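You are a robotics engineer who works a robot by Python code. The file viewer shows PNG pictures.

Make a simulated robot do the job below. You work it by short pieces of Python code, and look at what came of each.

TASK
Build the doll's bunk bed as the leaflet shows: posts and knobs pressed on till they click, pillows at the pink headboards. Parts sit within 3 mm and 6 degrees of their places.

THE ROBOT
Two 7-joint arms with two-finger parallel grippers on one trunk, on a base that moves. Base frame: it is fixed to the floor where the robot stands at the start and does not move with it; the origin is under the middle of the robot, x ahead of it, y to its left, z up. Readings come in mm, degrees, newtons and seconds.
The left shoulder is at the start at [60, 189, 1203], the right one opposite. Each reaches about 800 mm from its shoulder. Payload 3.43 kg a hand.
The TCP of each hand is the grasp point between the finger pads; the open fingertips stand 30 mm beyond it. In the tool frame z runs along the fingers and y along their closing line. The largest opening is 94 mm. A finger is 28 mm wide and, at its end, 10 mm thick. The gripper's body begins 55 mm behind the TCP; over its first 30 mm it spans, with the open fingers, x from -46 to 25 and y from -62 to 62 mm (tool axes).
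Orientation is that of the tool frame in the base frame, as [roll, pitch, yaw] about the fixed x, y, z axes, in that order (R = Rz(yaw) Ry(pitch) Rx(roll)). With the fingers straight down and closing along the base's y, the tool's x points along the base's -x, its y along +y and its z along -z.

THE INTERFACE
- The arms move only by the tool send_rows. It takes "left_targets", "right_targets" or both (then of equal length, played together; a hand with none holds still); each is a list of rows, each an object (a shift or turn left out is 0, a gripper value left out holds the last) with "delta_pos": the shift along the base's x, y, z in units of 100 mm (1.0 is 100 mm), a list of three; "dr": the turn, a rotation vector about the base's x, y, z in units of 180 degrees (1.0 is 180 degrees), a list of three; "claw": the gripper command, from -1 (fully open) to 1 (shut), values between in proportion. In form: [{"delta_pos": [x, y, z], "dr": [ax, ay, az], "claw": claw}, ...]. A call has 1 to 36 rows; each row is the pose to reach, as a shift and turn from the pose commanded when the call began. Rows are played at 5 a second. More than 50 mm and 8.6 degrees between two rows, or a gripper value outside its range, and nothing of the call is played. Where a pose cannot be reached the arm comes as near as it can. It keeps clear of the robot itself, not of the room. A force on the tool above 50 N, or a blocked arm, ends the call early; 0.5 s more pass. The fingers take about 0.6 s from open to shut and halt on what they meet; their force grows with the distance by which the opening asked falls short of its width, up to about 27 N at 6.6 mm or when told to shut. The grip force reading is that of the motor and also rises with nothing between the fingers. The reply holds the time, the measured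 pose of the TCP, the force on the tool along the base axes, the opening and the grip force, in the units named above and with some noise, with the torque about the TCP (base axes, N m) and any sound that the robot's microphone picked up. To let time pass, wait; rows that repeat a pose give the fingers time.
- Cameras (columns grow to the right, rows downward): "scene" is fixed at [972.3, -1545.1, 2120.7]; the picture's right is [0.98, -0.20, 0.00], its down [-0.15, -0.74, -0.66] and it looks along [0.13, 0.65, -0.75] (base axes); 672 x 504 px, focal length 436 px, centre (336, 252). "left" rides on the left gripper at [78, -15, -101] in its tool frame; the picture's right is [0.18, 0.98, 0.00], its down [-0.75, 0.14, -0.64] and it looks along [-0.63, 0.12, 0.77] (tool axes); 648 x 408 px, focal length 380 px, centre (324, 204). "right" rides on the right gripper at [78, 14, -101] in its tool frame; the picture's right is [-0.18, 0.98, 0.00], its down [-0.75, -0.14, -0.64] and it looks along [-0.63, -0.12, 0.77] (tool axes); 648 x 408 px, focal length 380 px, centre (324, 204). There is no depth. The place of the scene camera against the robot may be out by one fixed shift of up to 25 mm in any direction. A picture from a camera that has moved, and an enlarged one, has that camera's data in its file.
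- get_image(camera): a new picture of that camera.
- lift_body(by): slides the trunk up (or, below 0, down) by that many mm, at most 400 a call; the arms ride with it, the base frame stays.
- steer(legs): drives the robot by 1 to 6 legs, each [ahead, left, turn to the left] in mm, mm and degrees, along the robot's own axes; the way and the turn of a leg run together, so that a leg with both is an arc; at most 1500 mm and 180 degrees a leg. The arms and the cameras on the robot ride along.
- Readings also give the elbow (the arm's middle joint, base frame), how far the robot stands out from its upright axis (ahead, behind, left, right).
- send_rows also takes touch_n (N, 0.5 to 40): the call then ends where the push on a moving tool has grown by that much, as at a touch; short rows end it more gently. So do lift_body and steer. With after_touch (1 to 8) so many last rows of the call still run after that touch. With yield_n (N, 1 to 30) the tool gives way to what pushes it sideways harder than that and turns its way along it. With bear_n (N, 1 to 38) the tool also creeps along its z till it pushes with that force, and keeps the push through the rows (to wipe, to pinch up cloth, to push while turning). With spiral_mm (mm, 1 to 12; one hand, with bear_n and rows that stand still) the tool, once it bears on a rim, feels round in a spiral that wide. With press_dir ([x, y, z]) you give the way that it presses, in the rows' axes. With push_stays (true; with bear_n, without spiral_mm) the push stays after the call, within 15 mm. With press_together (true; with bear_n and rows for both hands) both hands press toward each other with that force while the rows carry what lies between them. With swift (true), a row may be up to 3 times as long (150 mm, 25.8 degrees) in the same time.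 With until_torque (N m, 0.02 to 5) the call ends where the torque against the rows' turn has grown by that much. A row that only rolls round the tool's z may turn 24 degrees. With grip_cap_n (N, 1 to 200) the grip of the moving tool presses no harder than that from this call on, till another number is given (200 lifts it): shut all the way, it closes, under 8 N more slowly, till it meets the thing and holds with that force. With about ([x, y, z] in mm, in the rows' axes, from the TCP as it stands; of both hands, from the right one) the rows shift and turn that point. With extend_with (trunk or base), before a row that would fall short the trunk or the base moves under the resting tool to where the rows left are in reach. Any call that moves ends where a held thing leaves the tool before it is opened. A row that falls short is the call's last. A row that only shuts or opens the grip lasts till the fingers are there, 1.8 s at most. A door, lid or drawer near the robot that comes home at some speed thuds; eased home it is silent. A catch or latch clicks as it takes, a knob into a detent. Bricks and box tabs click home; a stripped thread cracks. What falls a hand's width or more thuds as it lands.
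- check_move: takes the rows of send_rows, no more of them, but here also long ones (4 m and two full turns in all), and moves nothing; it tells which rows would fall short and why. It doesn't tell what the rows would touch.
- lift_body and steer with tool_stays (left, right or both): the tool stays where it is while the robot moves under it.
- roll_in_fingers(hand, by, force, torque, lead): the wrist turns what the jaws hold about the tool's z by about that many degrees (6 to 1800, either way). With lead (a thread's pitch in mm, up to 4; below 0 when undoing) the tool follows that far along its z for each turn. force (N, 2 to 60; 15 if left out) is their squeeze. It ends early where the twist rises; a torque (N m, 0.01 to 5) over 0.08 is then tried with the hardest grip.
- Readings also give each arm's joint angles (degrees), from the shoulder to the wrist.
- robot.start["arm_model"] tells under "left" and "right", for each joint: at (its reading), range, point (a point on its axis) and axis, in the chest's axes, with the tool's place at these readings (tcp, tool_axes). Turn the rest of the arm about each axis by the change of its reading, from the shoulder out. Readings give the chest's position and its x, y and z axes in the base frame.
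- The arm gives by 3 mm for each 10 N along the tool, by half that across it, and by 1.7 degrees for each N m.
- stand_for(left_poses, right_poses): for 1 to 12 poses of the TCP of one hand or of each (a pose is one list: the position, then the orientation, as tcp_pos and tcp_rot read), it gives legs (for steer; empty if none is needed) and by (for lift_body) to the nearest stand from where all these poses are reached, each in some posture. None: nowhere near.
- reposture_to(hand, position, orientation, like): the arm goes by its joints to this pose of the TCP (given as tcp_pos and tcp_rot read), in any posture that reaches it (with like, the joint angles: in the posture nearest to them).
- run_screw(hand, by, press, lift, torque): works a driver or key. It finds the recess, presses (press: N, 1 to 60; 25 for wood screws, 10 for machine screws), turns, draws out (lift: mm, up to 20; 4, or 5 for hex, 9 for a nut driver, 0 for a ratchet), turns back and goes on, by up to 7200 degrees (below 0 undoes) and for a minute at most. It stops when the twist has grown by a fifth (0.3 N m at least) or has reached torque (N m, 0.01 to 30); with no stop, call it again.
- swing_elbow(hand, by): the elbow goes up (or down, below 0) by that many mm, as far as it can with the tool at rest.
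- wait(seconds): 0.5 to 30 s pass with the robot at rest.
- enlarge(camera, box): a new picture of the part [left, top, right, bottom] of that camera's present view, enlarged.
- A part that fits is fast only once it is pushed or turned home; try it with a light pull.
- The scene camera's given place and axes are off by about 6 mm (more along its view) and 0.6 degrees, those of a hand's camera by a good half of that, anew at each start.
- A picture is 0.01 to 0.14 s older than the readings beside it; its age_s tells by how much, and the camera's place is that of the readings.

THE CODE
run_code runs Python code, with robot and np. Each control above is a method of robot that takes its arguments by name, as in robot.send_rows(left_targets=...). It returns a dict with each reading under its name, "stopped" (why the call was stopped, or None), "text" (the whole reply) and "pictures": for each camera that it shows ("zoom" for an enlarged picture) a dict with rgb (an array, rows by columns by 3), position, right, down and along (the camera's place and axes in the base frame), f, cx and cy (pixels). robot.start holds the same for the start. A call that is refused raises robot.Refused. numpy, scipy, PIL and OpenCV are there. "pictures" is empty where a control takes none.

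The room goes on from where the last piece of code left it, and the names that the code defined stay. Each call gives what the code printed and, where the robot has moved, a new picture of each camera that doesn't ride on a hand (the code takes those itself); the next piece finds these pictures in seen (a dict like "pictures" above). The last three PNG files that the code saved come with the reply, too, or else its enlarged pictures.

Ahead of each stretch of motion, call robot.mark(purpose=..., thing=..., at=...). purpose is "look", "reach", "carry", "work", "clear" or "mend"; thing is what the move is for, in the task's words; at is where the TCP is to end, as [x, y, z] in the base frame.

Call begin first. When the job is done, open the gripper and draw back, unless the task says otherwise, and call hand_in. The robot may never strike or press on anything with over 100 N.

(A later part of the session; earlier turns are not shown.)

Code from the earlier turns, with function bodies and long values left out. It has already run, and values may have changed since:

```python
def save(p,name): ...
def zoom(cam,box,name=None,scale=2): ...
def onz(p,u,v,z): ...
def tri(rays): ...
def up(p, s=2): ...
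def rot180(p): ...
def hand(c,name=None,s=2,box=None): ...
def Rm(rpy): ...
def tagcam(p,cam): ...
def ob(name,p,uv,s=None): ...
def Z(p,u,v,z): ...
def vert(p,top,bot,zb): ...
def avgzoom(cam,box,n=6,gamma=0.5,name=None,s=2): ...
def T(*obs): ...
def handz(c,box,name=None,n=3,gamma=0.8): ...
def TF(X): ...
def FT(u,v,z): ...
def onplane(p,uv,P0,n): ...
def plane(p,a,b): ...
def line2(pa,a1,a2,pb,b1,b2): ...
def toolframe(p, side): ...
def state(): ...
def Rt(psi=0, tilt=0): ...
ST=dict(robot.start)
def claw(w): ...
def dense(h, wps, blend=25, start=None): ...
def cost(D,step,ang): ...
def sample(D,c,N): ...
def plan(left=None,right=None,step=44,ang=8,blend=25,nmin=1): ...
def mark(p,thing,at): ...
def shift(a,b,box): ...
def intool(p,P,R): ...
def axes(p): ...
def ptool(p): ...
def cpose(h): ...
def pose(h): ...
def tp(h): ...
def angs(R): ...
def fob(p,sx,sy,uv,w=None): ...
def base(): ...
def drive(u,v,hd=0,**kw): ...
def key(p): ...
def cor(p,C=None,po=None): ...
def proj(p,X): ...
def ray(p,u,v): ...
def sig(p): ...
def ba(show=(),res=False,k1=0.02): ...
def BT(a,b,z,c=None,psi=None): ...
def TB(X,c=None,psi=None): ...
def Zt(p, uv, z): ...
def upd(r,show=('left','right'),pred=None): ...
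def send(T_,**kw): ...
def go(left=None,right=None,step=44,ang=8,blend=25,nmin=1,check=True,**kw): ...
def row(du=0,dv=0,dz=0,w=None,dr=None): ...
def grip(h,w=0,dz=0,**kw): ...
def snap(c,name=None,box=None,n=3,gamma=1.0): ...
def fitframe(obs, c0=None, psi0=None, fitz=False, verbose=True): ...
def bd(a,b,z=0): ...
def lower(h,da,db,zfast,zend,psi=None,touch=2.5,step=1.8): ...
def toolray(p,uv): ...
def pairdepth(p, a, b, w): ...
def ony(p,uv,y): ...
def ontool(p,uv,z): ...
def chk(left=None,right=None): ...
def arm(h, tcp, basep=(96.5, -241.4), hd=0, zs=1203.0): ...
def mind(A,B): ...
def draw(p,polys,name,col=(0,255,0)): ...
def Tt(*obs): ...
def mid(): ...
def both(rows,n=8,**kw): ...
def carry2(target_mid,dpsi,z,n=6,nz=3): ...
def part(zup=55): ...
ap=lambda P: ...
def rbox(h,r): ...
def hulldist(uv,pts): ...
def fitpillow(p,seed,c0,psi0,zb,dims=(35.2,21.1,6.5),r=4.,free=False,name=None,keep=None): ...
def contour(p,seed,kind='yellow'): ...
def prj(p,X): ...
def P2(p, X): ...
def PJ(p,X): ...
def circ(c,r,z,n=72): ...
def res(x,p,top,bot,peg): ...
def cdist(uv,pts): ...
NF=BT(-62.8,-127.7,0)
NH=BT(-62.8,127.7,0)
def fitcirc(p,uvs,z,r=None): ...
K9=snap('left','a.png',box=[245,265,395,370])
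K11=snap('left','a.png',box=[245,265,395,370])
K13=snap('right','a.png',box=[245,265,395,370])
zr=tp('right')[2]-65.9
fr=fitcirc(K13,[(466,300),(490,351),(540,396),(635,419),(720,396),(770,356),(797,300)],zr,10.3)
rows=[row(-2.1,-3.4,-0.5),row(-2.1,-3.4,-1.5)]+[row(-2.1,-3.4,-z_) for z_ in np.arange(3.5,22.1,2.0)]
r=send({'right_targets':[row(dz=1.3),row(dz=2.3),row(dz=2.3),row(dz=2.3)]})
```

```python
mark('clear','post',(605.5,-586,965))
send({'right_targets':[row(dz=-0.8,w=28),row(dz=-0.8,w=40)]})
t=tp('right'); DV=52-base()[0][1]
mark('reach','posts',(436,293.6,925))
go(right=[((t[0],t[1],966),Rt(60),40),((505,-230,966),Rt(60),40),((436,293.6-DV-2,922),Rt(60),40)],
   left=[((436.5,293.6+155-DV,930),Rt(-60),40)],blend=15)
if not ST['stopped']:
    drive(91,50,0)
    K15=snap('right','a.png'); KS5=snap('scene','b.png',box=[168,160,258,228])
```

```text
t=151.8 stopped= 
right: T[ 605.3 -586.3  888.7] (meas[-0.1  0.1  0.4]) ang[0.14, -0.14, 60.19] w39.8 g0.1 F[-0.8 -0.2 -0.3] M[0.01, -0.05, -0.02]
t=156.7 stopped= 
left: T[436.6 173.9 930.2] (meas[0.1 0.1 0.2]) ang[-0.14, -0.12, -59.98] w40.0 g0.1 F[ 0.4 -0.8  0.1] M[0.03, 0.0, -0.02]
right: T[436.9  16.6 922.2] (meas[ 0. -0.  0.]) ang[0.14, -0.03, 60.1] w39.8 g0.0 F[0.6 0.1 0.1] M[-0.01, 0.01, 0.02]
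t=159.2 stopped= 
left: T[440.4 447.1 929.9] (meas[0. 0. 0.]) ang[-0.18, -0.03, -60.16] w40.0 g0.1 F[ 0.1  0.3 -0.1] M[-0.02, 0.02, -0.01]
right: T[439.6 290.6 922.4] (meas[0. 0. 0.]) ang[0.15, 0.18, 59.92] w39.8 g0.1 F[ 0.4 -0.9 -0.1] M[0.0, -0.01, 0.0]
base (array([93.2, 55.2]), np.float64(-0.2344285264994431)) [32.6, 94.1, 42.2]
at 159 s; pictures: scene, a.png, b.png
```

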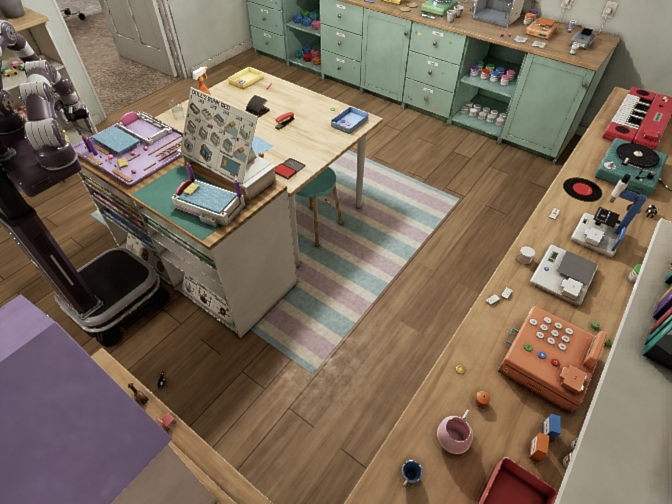

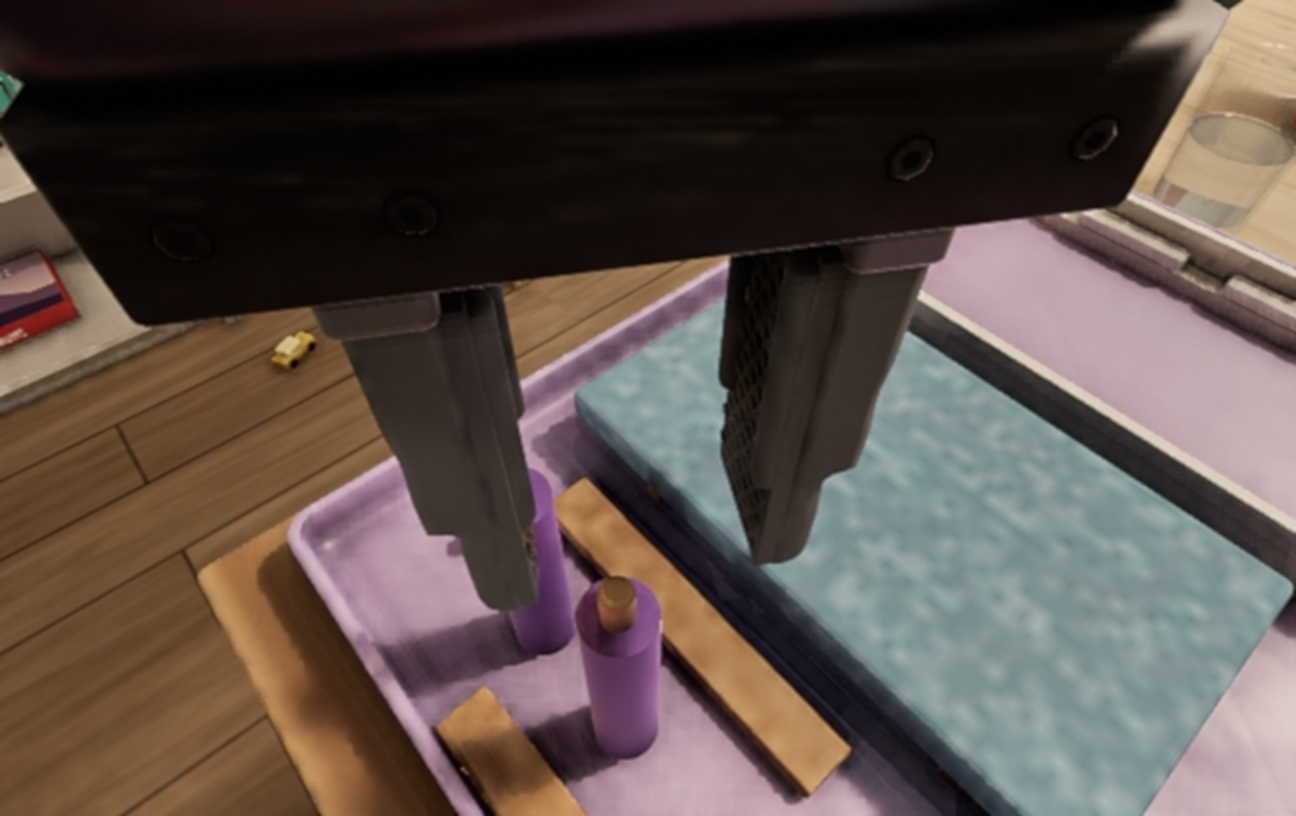

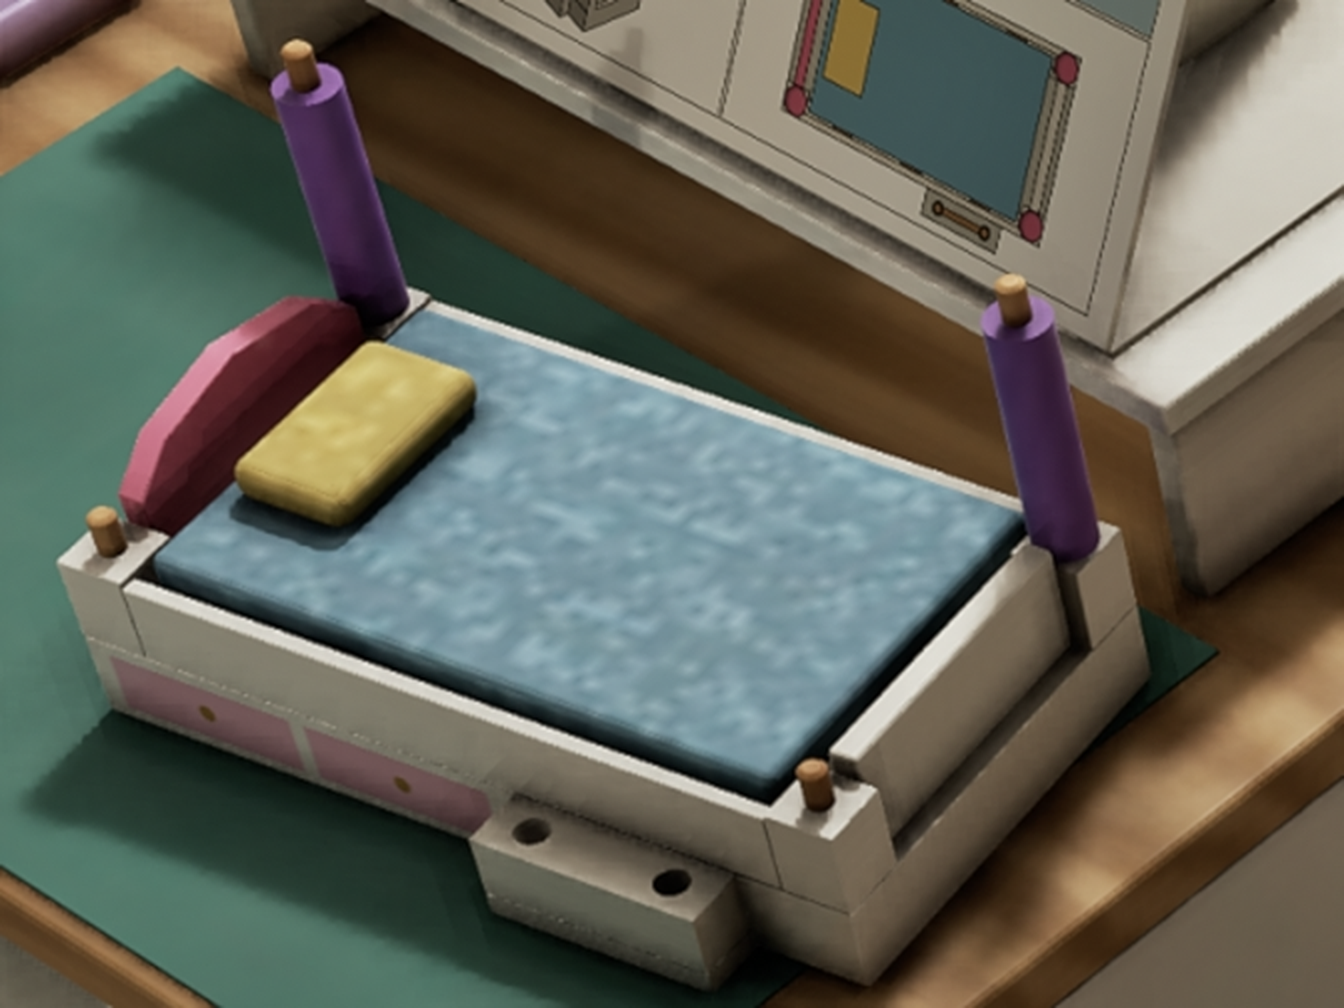

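```python
q=Zt(K15,(616,589),865); print(q)
tgt=q[:2]+np.array([1.0,1.3])
mark('reach','post',(q[0],q[1],832))
go(right=[((tgt[0],tgt[1],900),Rt(60),38),((tgt[0],tgt[1],832),Rt(60),38)],step=30,blend=10)
K16=snap('right','a.png')
```

```text
[435.2 293.2 865. ]
t=160.6 stopped= 
right: T[436.2 294.5 831.9] (meas[ 0. -0. -0.]) ang[-0.08, -0.1, 59.83] w38.0 g0.1 F[ 0.  -0.4 -0.7] M[-0.01, -0.02, 0.01]
at 161 s; pictures: scene, a.png
```

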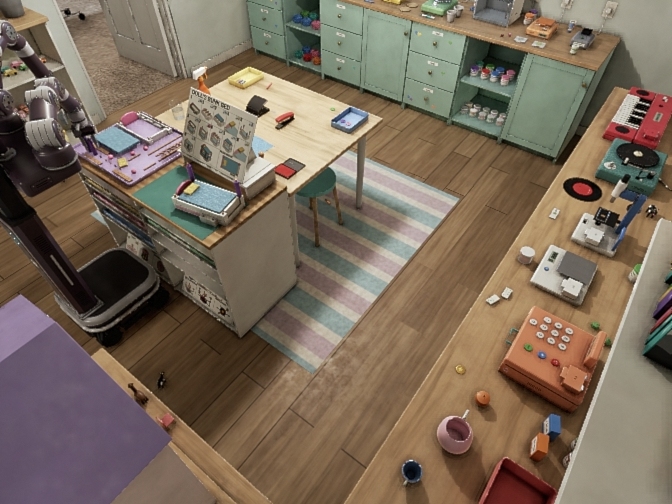

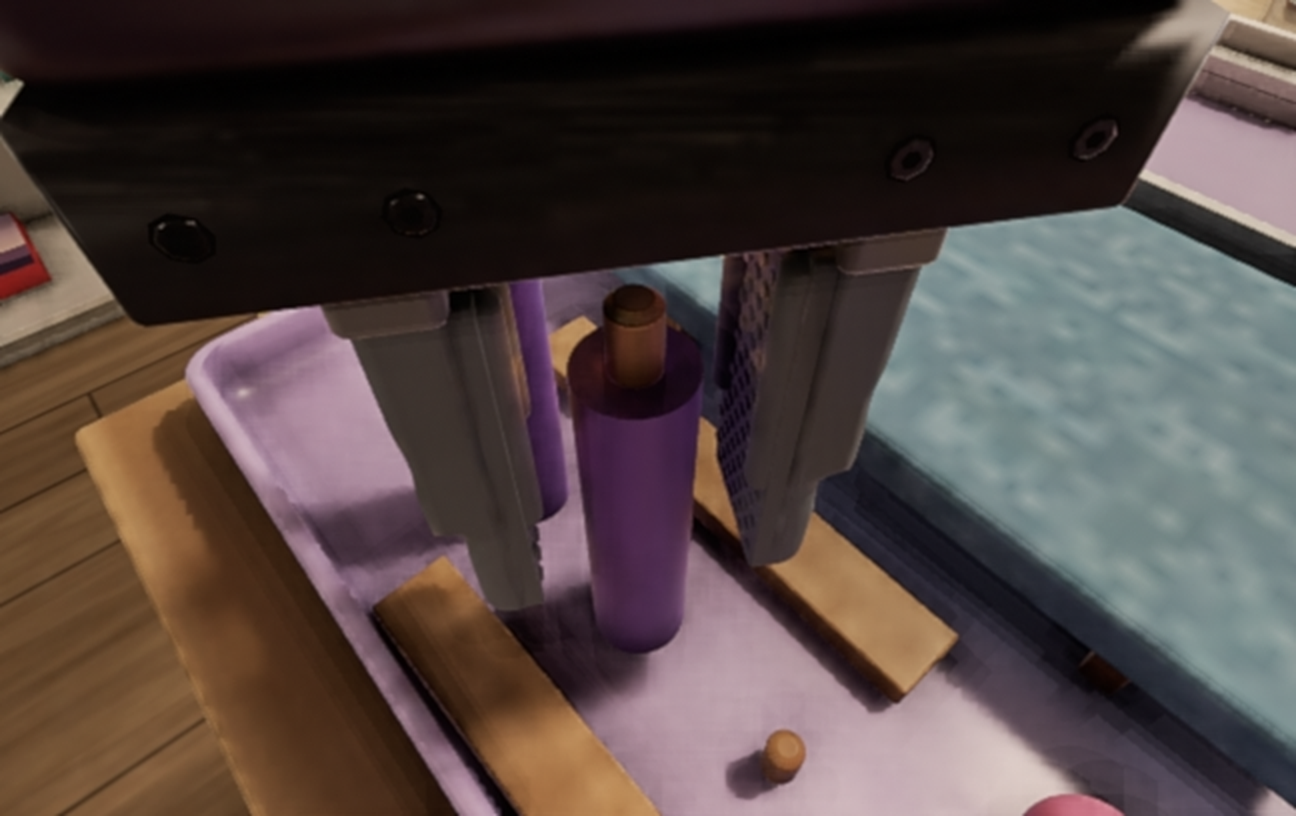

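```python
send({'right_targets':[row(w=0),row(w=0),row(w=0)]})
DV=-222-base()[0][1]; t=tp('right')
mark('carry','post',(NF[0],NF[1]-DV,945))
go(right=[((t[0],t[1],868),Rt(60),0),((440,200,925),Rt(60),0),((455,60,945),Rt(60),0),((NF[0],NF[1]-DV,945),Rt(60),0)],
   left=[((439,440,905),Rt(-60),38),((436.0,338.5,900),Rt(-60),38),((436.0,338.5,832),Rt(-60),38)],blend=12,step=42)
K17=snap('left','a.png')
```

```text
t=161.5 stopped= {'left_mean force': [0.14, 0.21, -0.15], 'right_mean force': [0.0, -0.03, 0.01]}
right: T[435.9 294.8 831.8] (meas[-0.3  0.3 -0.1]) ang[-0.07, -0.01, 59.83] w19.9 g26.7 F[ 0.   0.8 -0.6] M[-0.01, 0.01, -0.01]
t=166.3 stopped= 
left: T[435.7 338.9 831.1] (meas[-0.1  0.1 -0.3]) ang[0.14, 0.08, -60.21] w37.8 g0.2 F[-0.6  0.3 -0.4] M[-0.02, 0.01, 0.02]
right: T[ 485.1 -337.9  945.5] (meas[ 0.  -0.1  0. ]) ang[0.05, 0.01, 59.85] w19.9 g26.7 F[-0.3 -0.2 -0.4] M[-0.0, -0.05, 0.01]
at 166 s; pictures: scene, a.png
```

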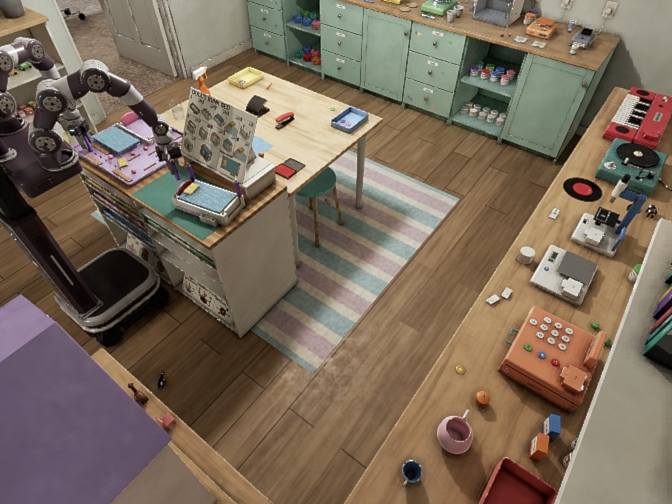

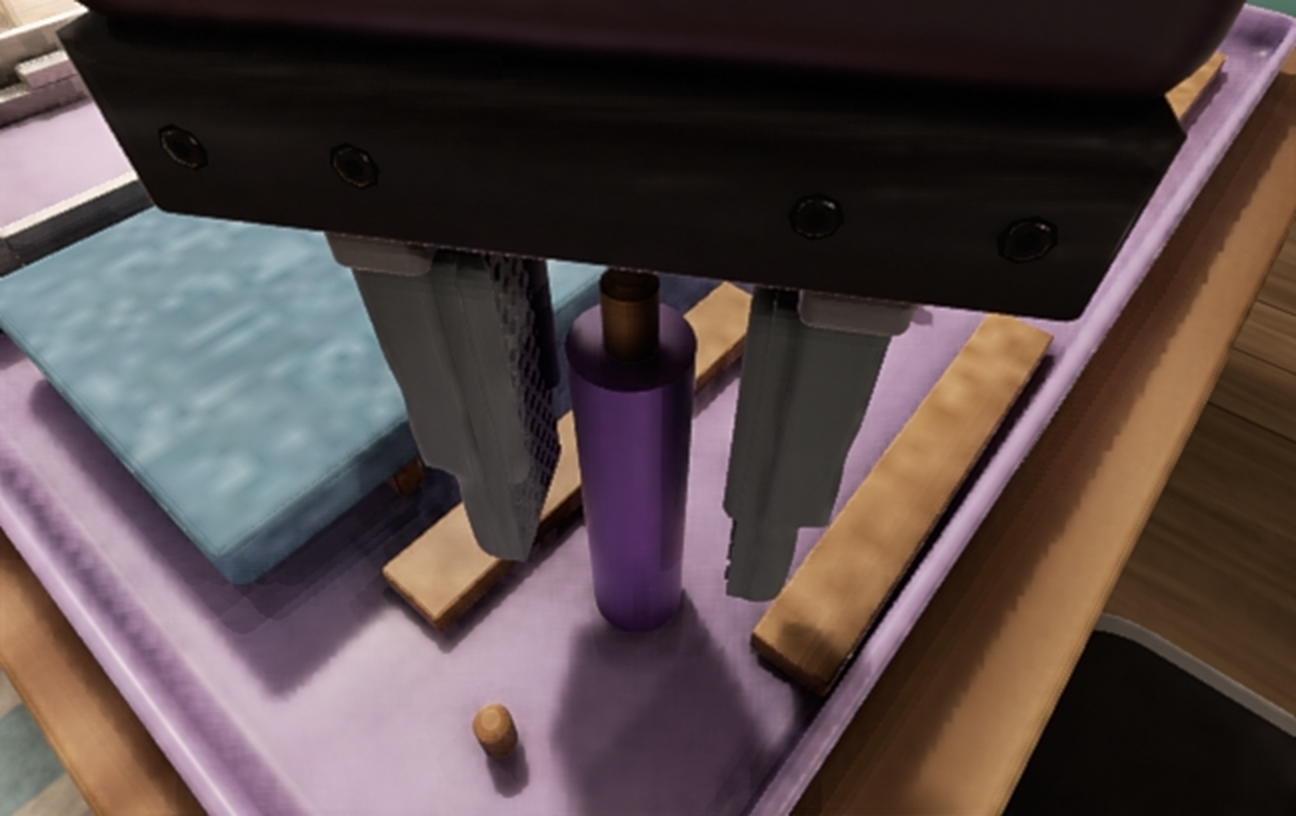

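```python
mark('reach','post',tp('left'))
send({'left_targets':[row(w=0),row(w=0),row(w=0)]})
mark('carry','post',(NH[0],NH[1],942))
t=tp('left')
go(left=[((t[0],t[1],868),Rt(-60),0),((436,230,930),Rt(-60),0),((NH[0],NH[1]-DV,943),Rt(-60),0)],blend=15)
if not ST['stopped']:
    drive(92,-216,0)
    K18=snap('left','a.png',box=[245,275,395,390]); K19=snap('right','b.png',box=[245,275,395,390])
```

```text
t=167.3 stopped= {'left_mean force': [0.03, 0.09, 0.1], 'right_mean force': [-0.06, 0.07, -0.33]}
left: T[435.5 339.1 830.9] (meas[-0.3  0.2 -0.2]) ang[0.12, 0.1, -60.21] w20.0 g27.1 F[-0.4 -0.2 -0.4] M[0.01, 0.03, 0.01]
t=170.9 stopped= 
left: T[433.1 -83.9 944.2] (meas[-0.  -0.1  0.1]) ang[-0.15, 0.18, -59.62] w20.0 g27.1 F[0.1 0.  0.4] M[-0.05, -0.02, -0.01]
t=173.3 stopped= 
left: T[ 433.8 -349.1  944.7] (meas[0. 0. 0.]) ang[-0.07, 0.23, -59.37] w20.0 g27.2 F[ 1.3 -0.1  0.3] M[0.01, 0.01, -0.01]
right: T[ 487.5 -603.2  944. ] (meas[0. 0. 0.]) ang[-0.01, -0.22, 60.19] w19.9 g26.9 F[ 0.  -0.3 -0.8] M[-0.01, 0.01, 0.01]
base (array([  92. , -216.7]), np.float64(0.04537565846743463)) [212.2, -100.1, 42.3]
at 173 s; pictures: scene, a.png, b.png
```

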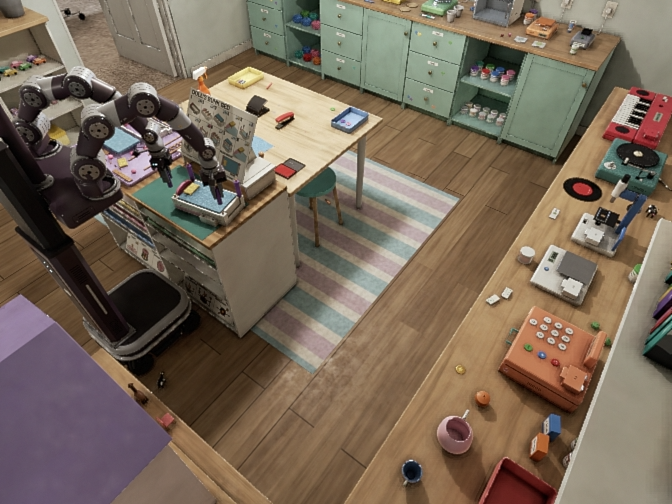

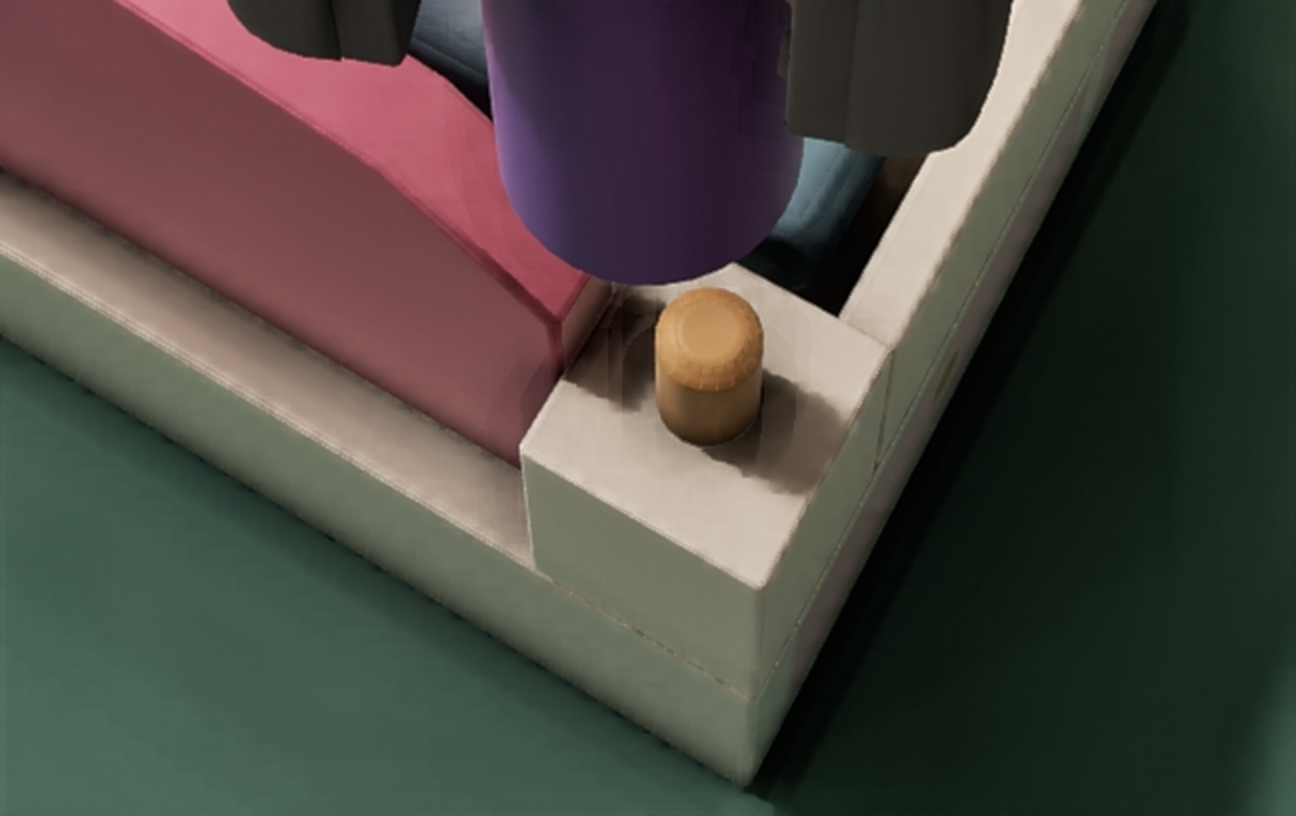

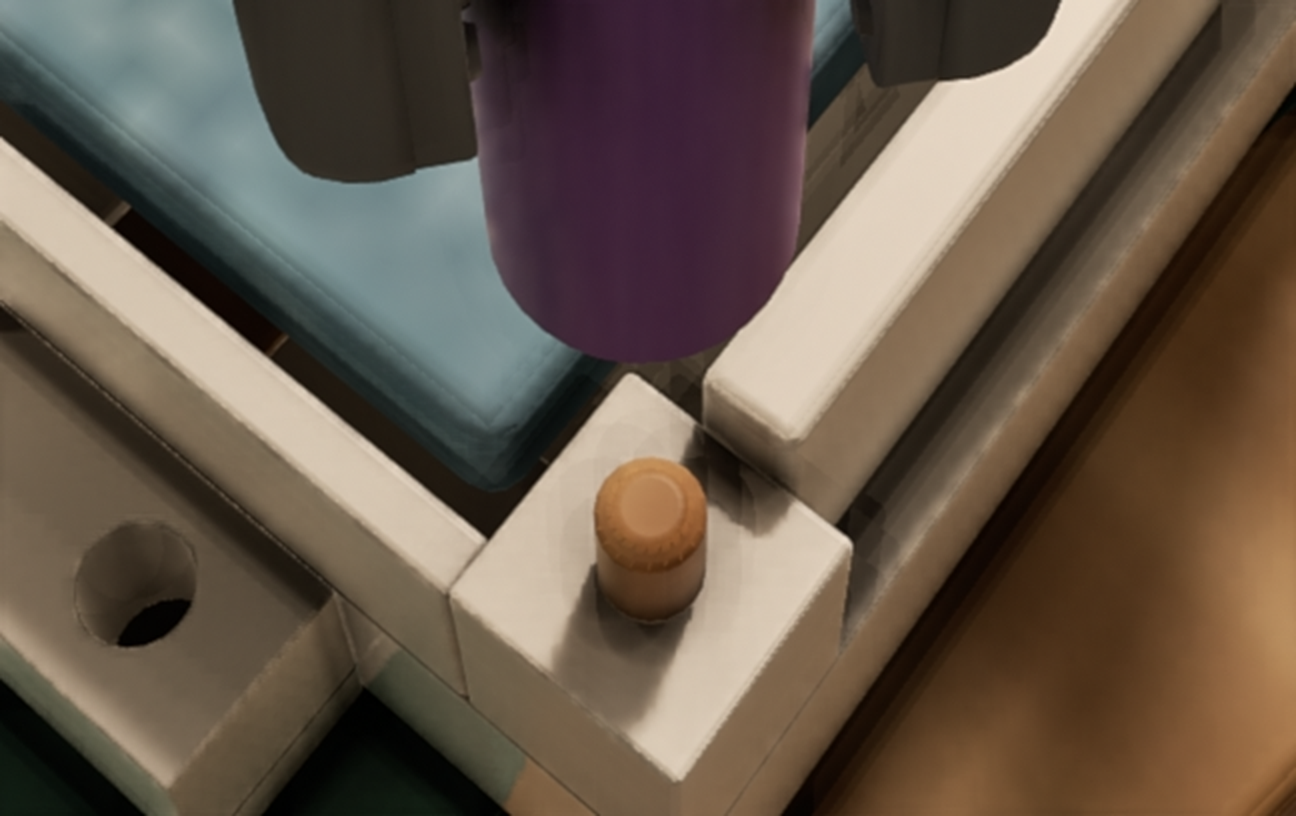

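```python
OL=830.9-766.4; OR=831.8-766.3
fl=fitcirc(K18,[(503,182),(525,228),(570,267),(648,285),(720,267),(765,238),(795,190)],tp('left')[2]-OL,10.3)
fr=fitcirc(K19,[(491,255),(515,305),(560,341),(643,363),(720,345),(765,308),(794,258)],tp('right')[2]-OR,10.3)
pl=Zt(K18,(711,329),836.8); pr=Zt(K19,(651,504),836.8)
print(fl,pl,(Zt(K18,(520,446),822.8)+Zt(K18,(891,348),822.8))/2); print(fr,pr,(Zt(K19,(450,594),822.8)+Zt(K19,(853,544),822.8))/2)
dl=pl[:2]-fl[:2]; dr_=pr[:2]-fr[:2]; print(dl,dr_)
mark('carry','posts',(pl[0],pl[1],906))
zl=906-tp('left')[2]; zr=907-tp('right')[2]
send({'left_targets':[row(dl[0],dl[1],zl*.3),row(dl[0],dl[1],zl*.7),row(dl[0],dl[1],zl)],
      'right_targets':[row(dr_[0],dr_[1],zr*.3),row(dr_[0],dr_[1],zr*.7),row(dr_[0],dr_[1],zr)]})
K20=snap('left','a.png',box=[245,275,395,390]); K21=snap('right','b.png',box=[245,275,395,390])
```

```text
[ 434.3 -350.3    0.2] [ 434.  -357.3  836.8] [ 434.  -357.2  822.8]
[ 486.5 -604.5    0.1] [ 483.8 -607.9  836.8] [ 483.7 -608.1  822.8]
[-0.3 -6.9] [-2.6 -3.4]
t=174.5 stopped= 
left: T[ 431.  -355.9  906. ] (meas[-0.1  0.1 -0. ]) ang[-0.14, 0.09, -59.36] w20.0 g27.0 F[-0.5 -0.5 -1.2] M[0.02, 0.01, 0.01]
right: T[ 484.8 -605.9  907.3] (meas[-0.1  0.5  0.3]) ang[0.04, -0.21, 60.25] w19.9 g26.5 F[ 0.3  0.4 -0.5] M[0.01, 0.01, 0.01]
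at 175 s; pictures: scene, a.png, b.png
```

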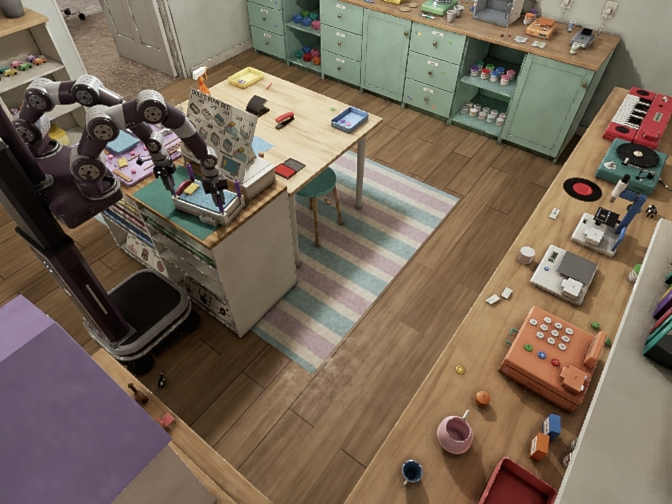

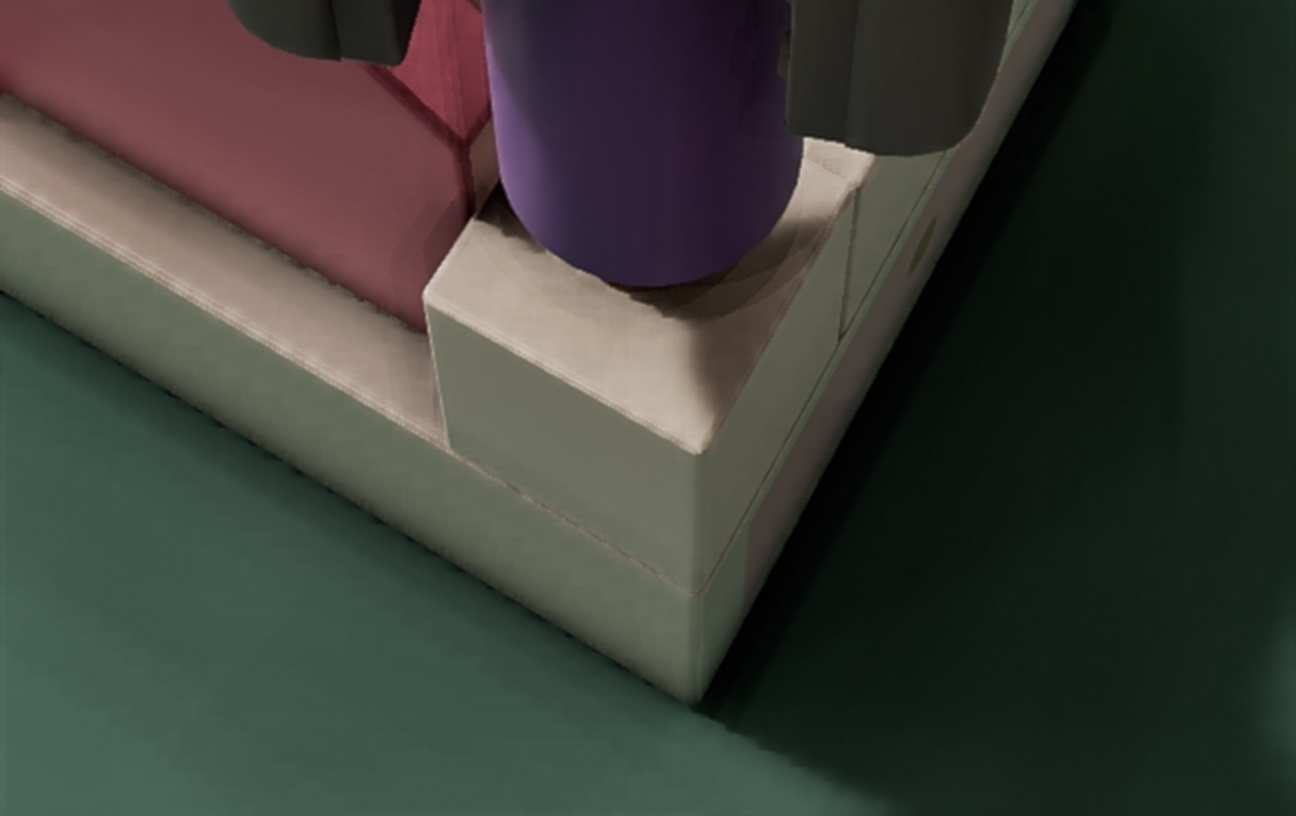

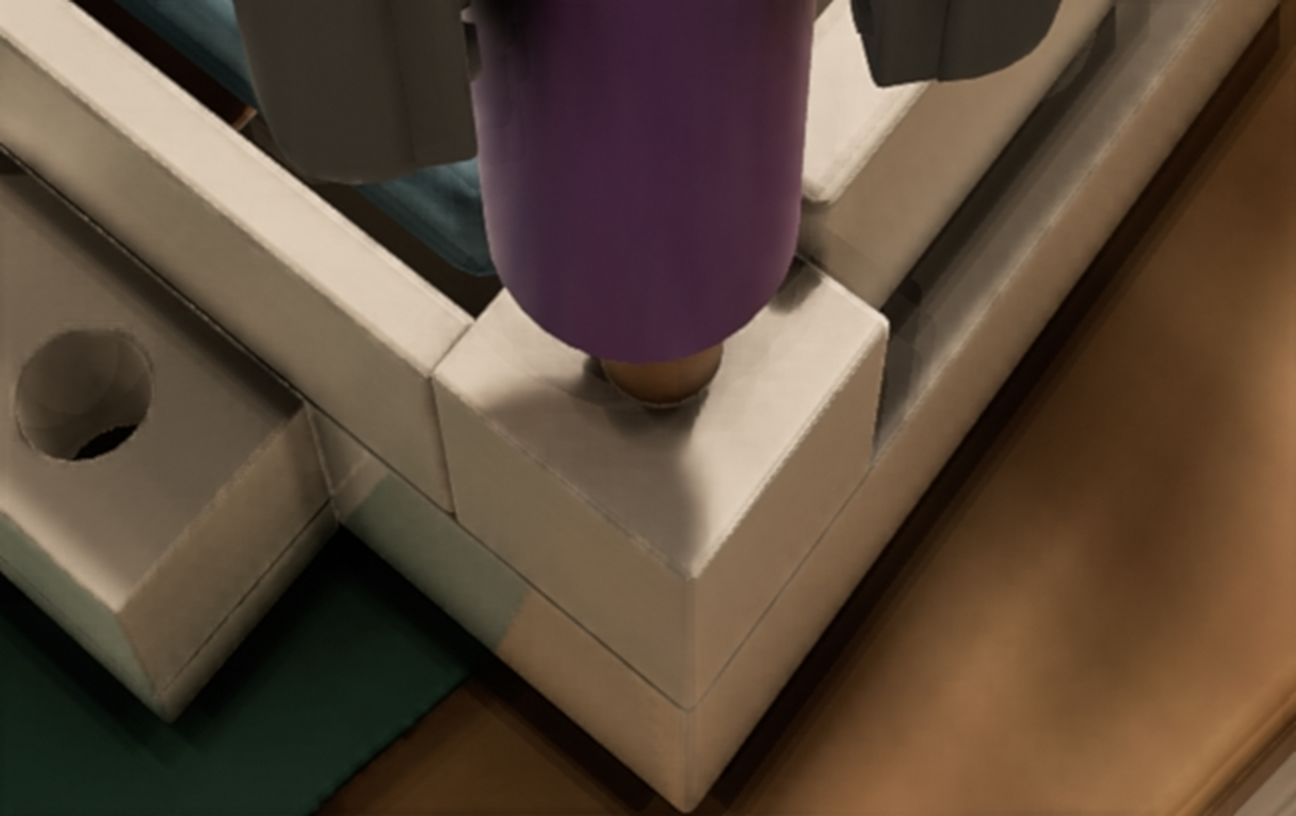

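```python
fl=fitcirc(K20,[(503,182),(525,228),(570,267),(648,285),(720,267),(765,238),(795,190)],tp('left')[2]-OL,10.3)
fr=fitcirc(K21,[(491,255),(515,305),(560,341),(643,363),(720,345),(765,308),(794,258)],tp('right')[2]-OR,10.3)
pl=(Zt(K20,(423,293),822.8)+Zt(K20,(861,183),822.8))/2; pr=(Zt(K21,(432,376),822.8)+Zt(K21,(890,321),822.8))/2
dl=pl[:2]-fl[:2]; dr_=pr[:2]-fr[:2]; print(dl,dr_,np.linalg.norm(Zt(K20,(423,293),822.8)-Zt(K20,(861,183),822.8))/2**.5,np.linalg.norm(Zt(K21,(432,376),822.8)-Zt(K21,(890,321),822.8))/2**.5)
def presspost(h,d,zseat,touch=9):
    D=tp(h)[2]-zseat+5.6
    rows=[row(d[0],d[1],-0.7),row(d[0],d[1],-2)]+[row(d[0],d[1],-z_) for z_ in np.linspace(4,D,int((D-4)/2)+1)]
    r=send({h+'_targets':rows},touch_n=touch); print('heard',r.get('heard')); return r
if np.linalg.norm(dl)<3.5:
    mark('work','post',(pl[0],pl[1],887.3))
    r=presspost('left',dl,887.3)
    K22=snap('left','a.png',box=[245,275,395,390]); K23=snap('right','b.png',box=[245,275,395,390])
```

```text
[ 1.4 -1. ] [ 0.  -1.8] 23.524786736139507 23.16327467553479
t=177.6 stopped=stopped in row 13 (left hand): the force on the tool changed by as much as was asked; the commanded pose now l {'heard': 'snap'}
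left: T[ 433.3 -356.3  886.3] (meas[0.1 0.1 0. ]) ang[-0.06, 0.3, -59.38] w20.0 g27.1 F[-2.5  2.4 -0.2] M[0.1, 0.0, -0.02]
heard snap
at 178 s; pictures: scene, a.png, b.png
```

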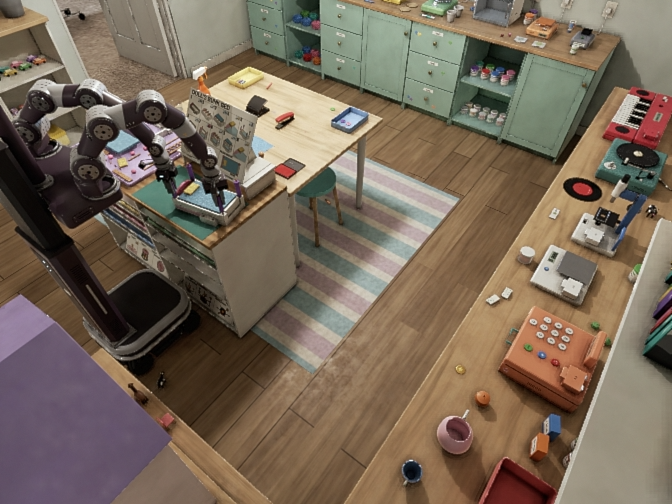

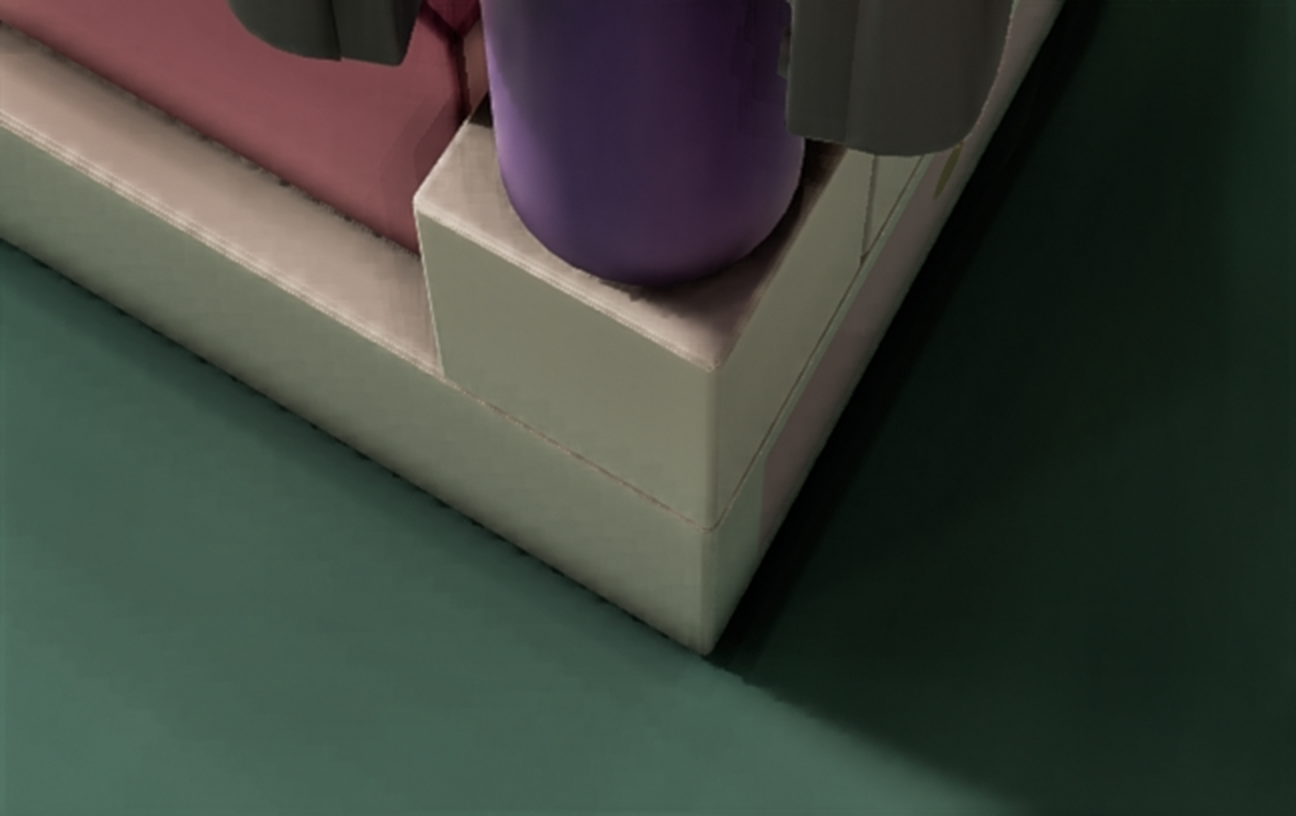

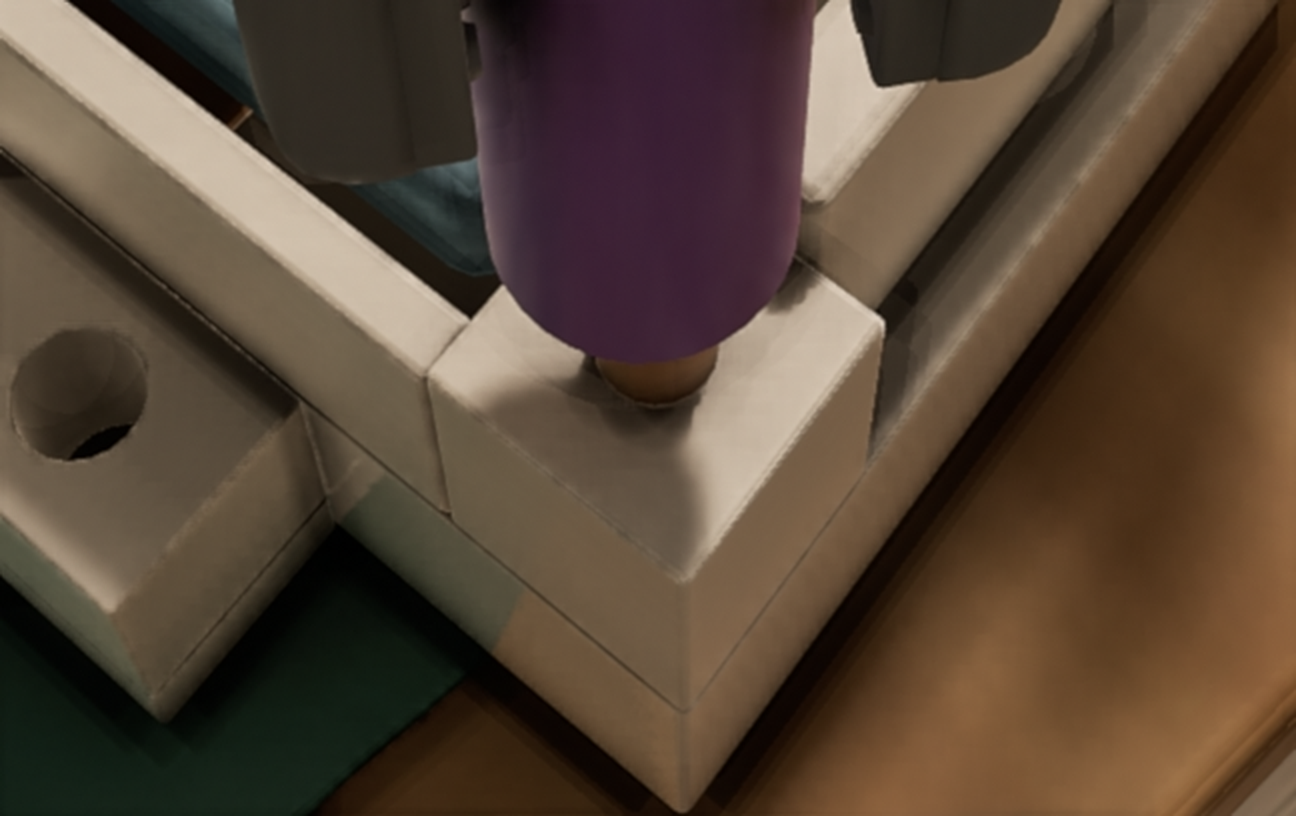

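```python
r=send({'left_targets':[row(dz=0.9),row(dz=1.6),row(dz=1.6),row(dz=1.6)]})
ok=r['left_mean force'][2]<-1.5; print(ok)
if ok:
    mark('clear','post',tp('left'))
    send({'left_targets':[row(dz=-0.6,w=28),row(dz=-0.6,w=40)]})
    K23=snap('right','b.png',box=[245,275,395,390])
```

```text
t=178.5 stopped= {'left_mean force': [-3.58, -0.41, -2.41], 'right_mean force': [-0.21, -0.2, -0.49]}
left: T[ 433.4 -356.2  886.9] (meas[ 0.1  0.1 -0.5]) ang[-0.06, 0.3, -59.39] w20.0 g27.0 F[-3.4  2.4 -2.6] M[0.07, -0.07, 0.0]
True
t=180.3 stopped= 
left: T[ 434.8 -356.9  886.9] (meas[ 0.5 -0.5  0.4]) ang[-0.08, 0.4, -59.39] w39.7 g0.1 F[-0.1 -0.  -0.3] M[0.0, 0.0, -0.02]
at 180 s; pictures: scene, b.png
```

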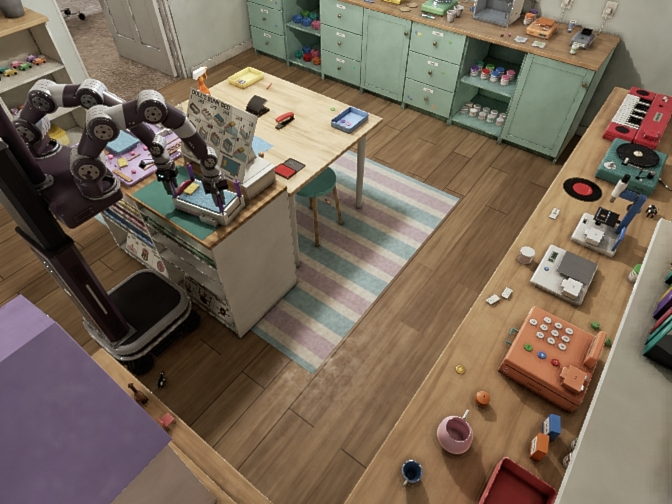

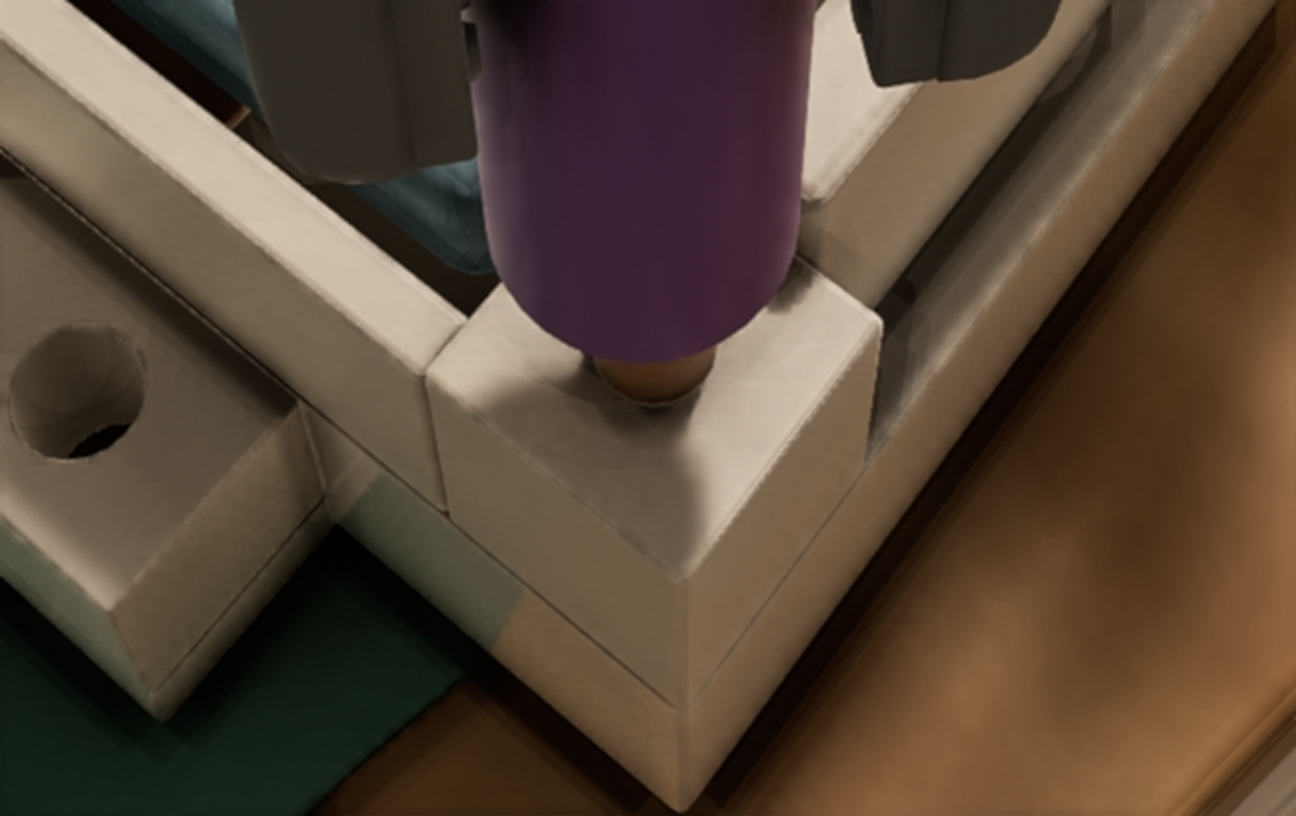

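```python
fr=fitcirc(K23,[(491,255),(515,305),(560,341),(643,363),(720,345),(765,308),(794,258)],tp('right')[2]-OR,10.3)
pr=(Zt(K23,(425,373),822.8)+Zt(K23,(883,319),822.8))/2; d=pr[:2]-fr[:2]; print(d)
mark('work','post',(pr[0],pr[1],888))
r=presspost('right',d,888)
if r.get('heard'):
    f0=r['right_ft_force'][2]; dz=1.6+0.3*max(f0,0)
    r=send({'right_targets':[row(dz=dz*.6),row(dz=dz),row(dz=dz),row(dz=dz)]})
K24=snap('right','b.png',box=[245,275,395,390])
```

```text
[-0.2 -1.3]
t=183.6 stopped=stopped in row 13 (right hand): the force on the tool changed by as much as was asked; the commanded pose now  {'heard': 'snap'}
right: T[ 484.9 -607.4  889.5] (meas[ 0.  -0.1  0. ]) ang[0.0, -0.13, 60.21] w19.9 g27.1 F[ 0.6 -0.1  1.2] M[0.01, 0.0, 0.01]
heard snap
t=184.4 stopped= {'left_mean force': [-0.18, -0.3, -0.15], 'right_mean force': [2.0, -3.28, -4.19]}
right: T[ 484.9 -607.3  890. ] (meas[ 0.   0.  -0.2]) ang[-0.07, -0.1, 60.2] w19.9 g26.8 F[-0.5 -3.2 -3.8] M[-0.09, 0.02, 0.0]
at 184 s; pictures: scene, b.png
```

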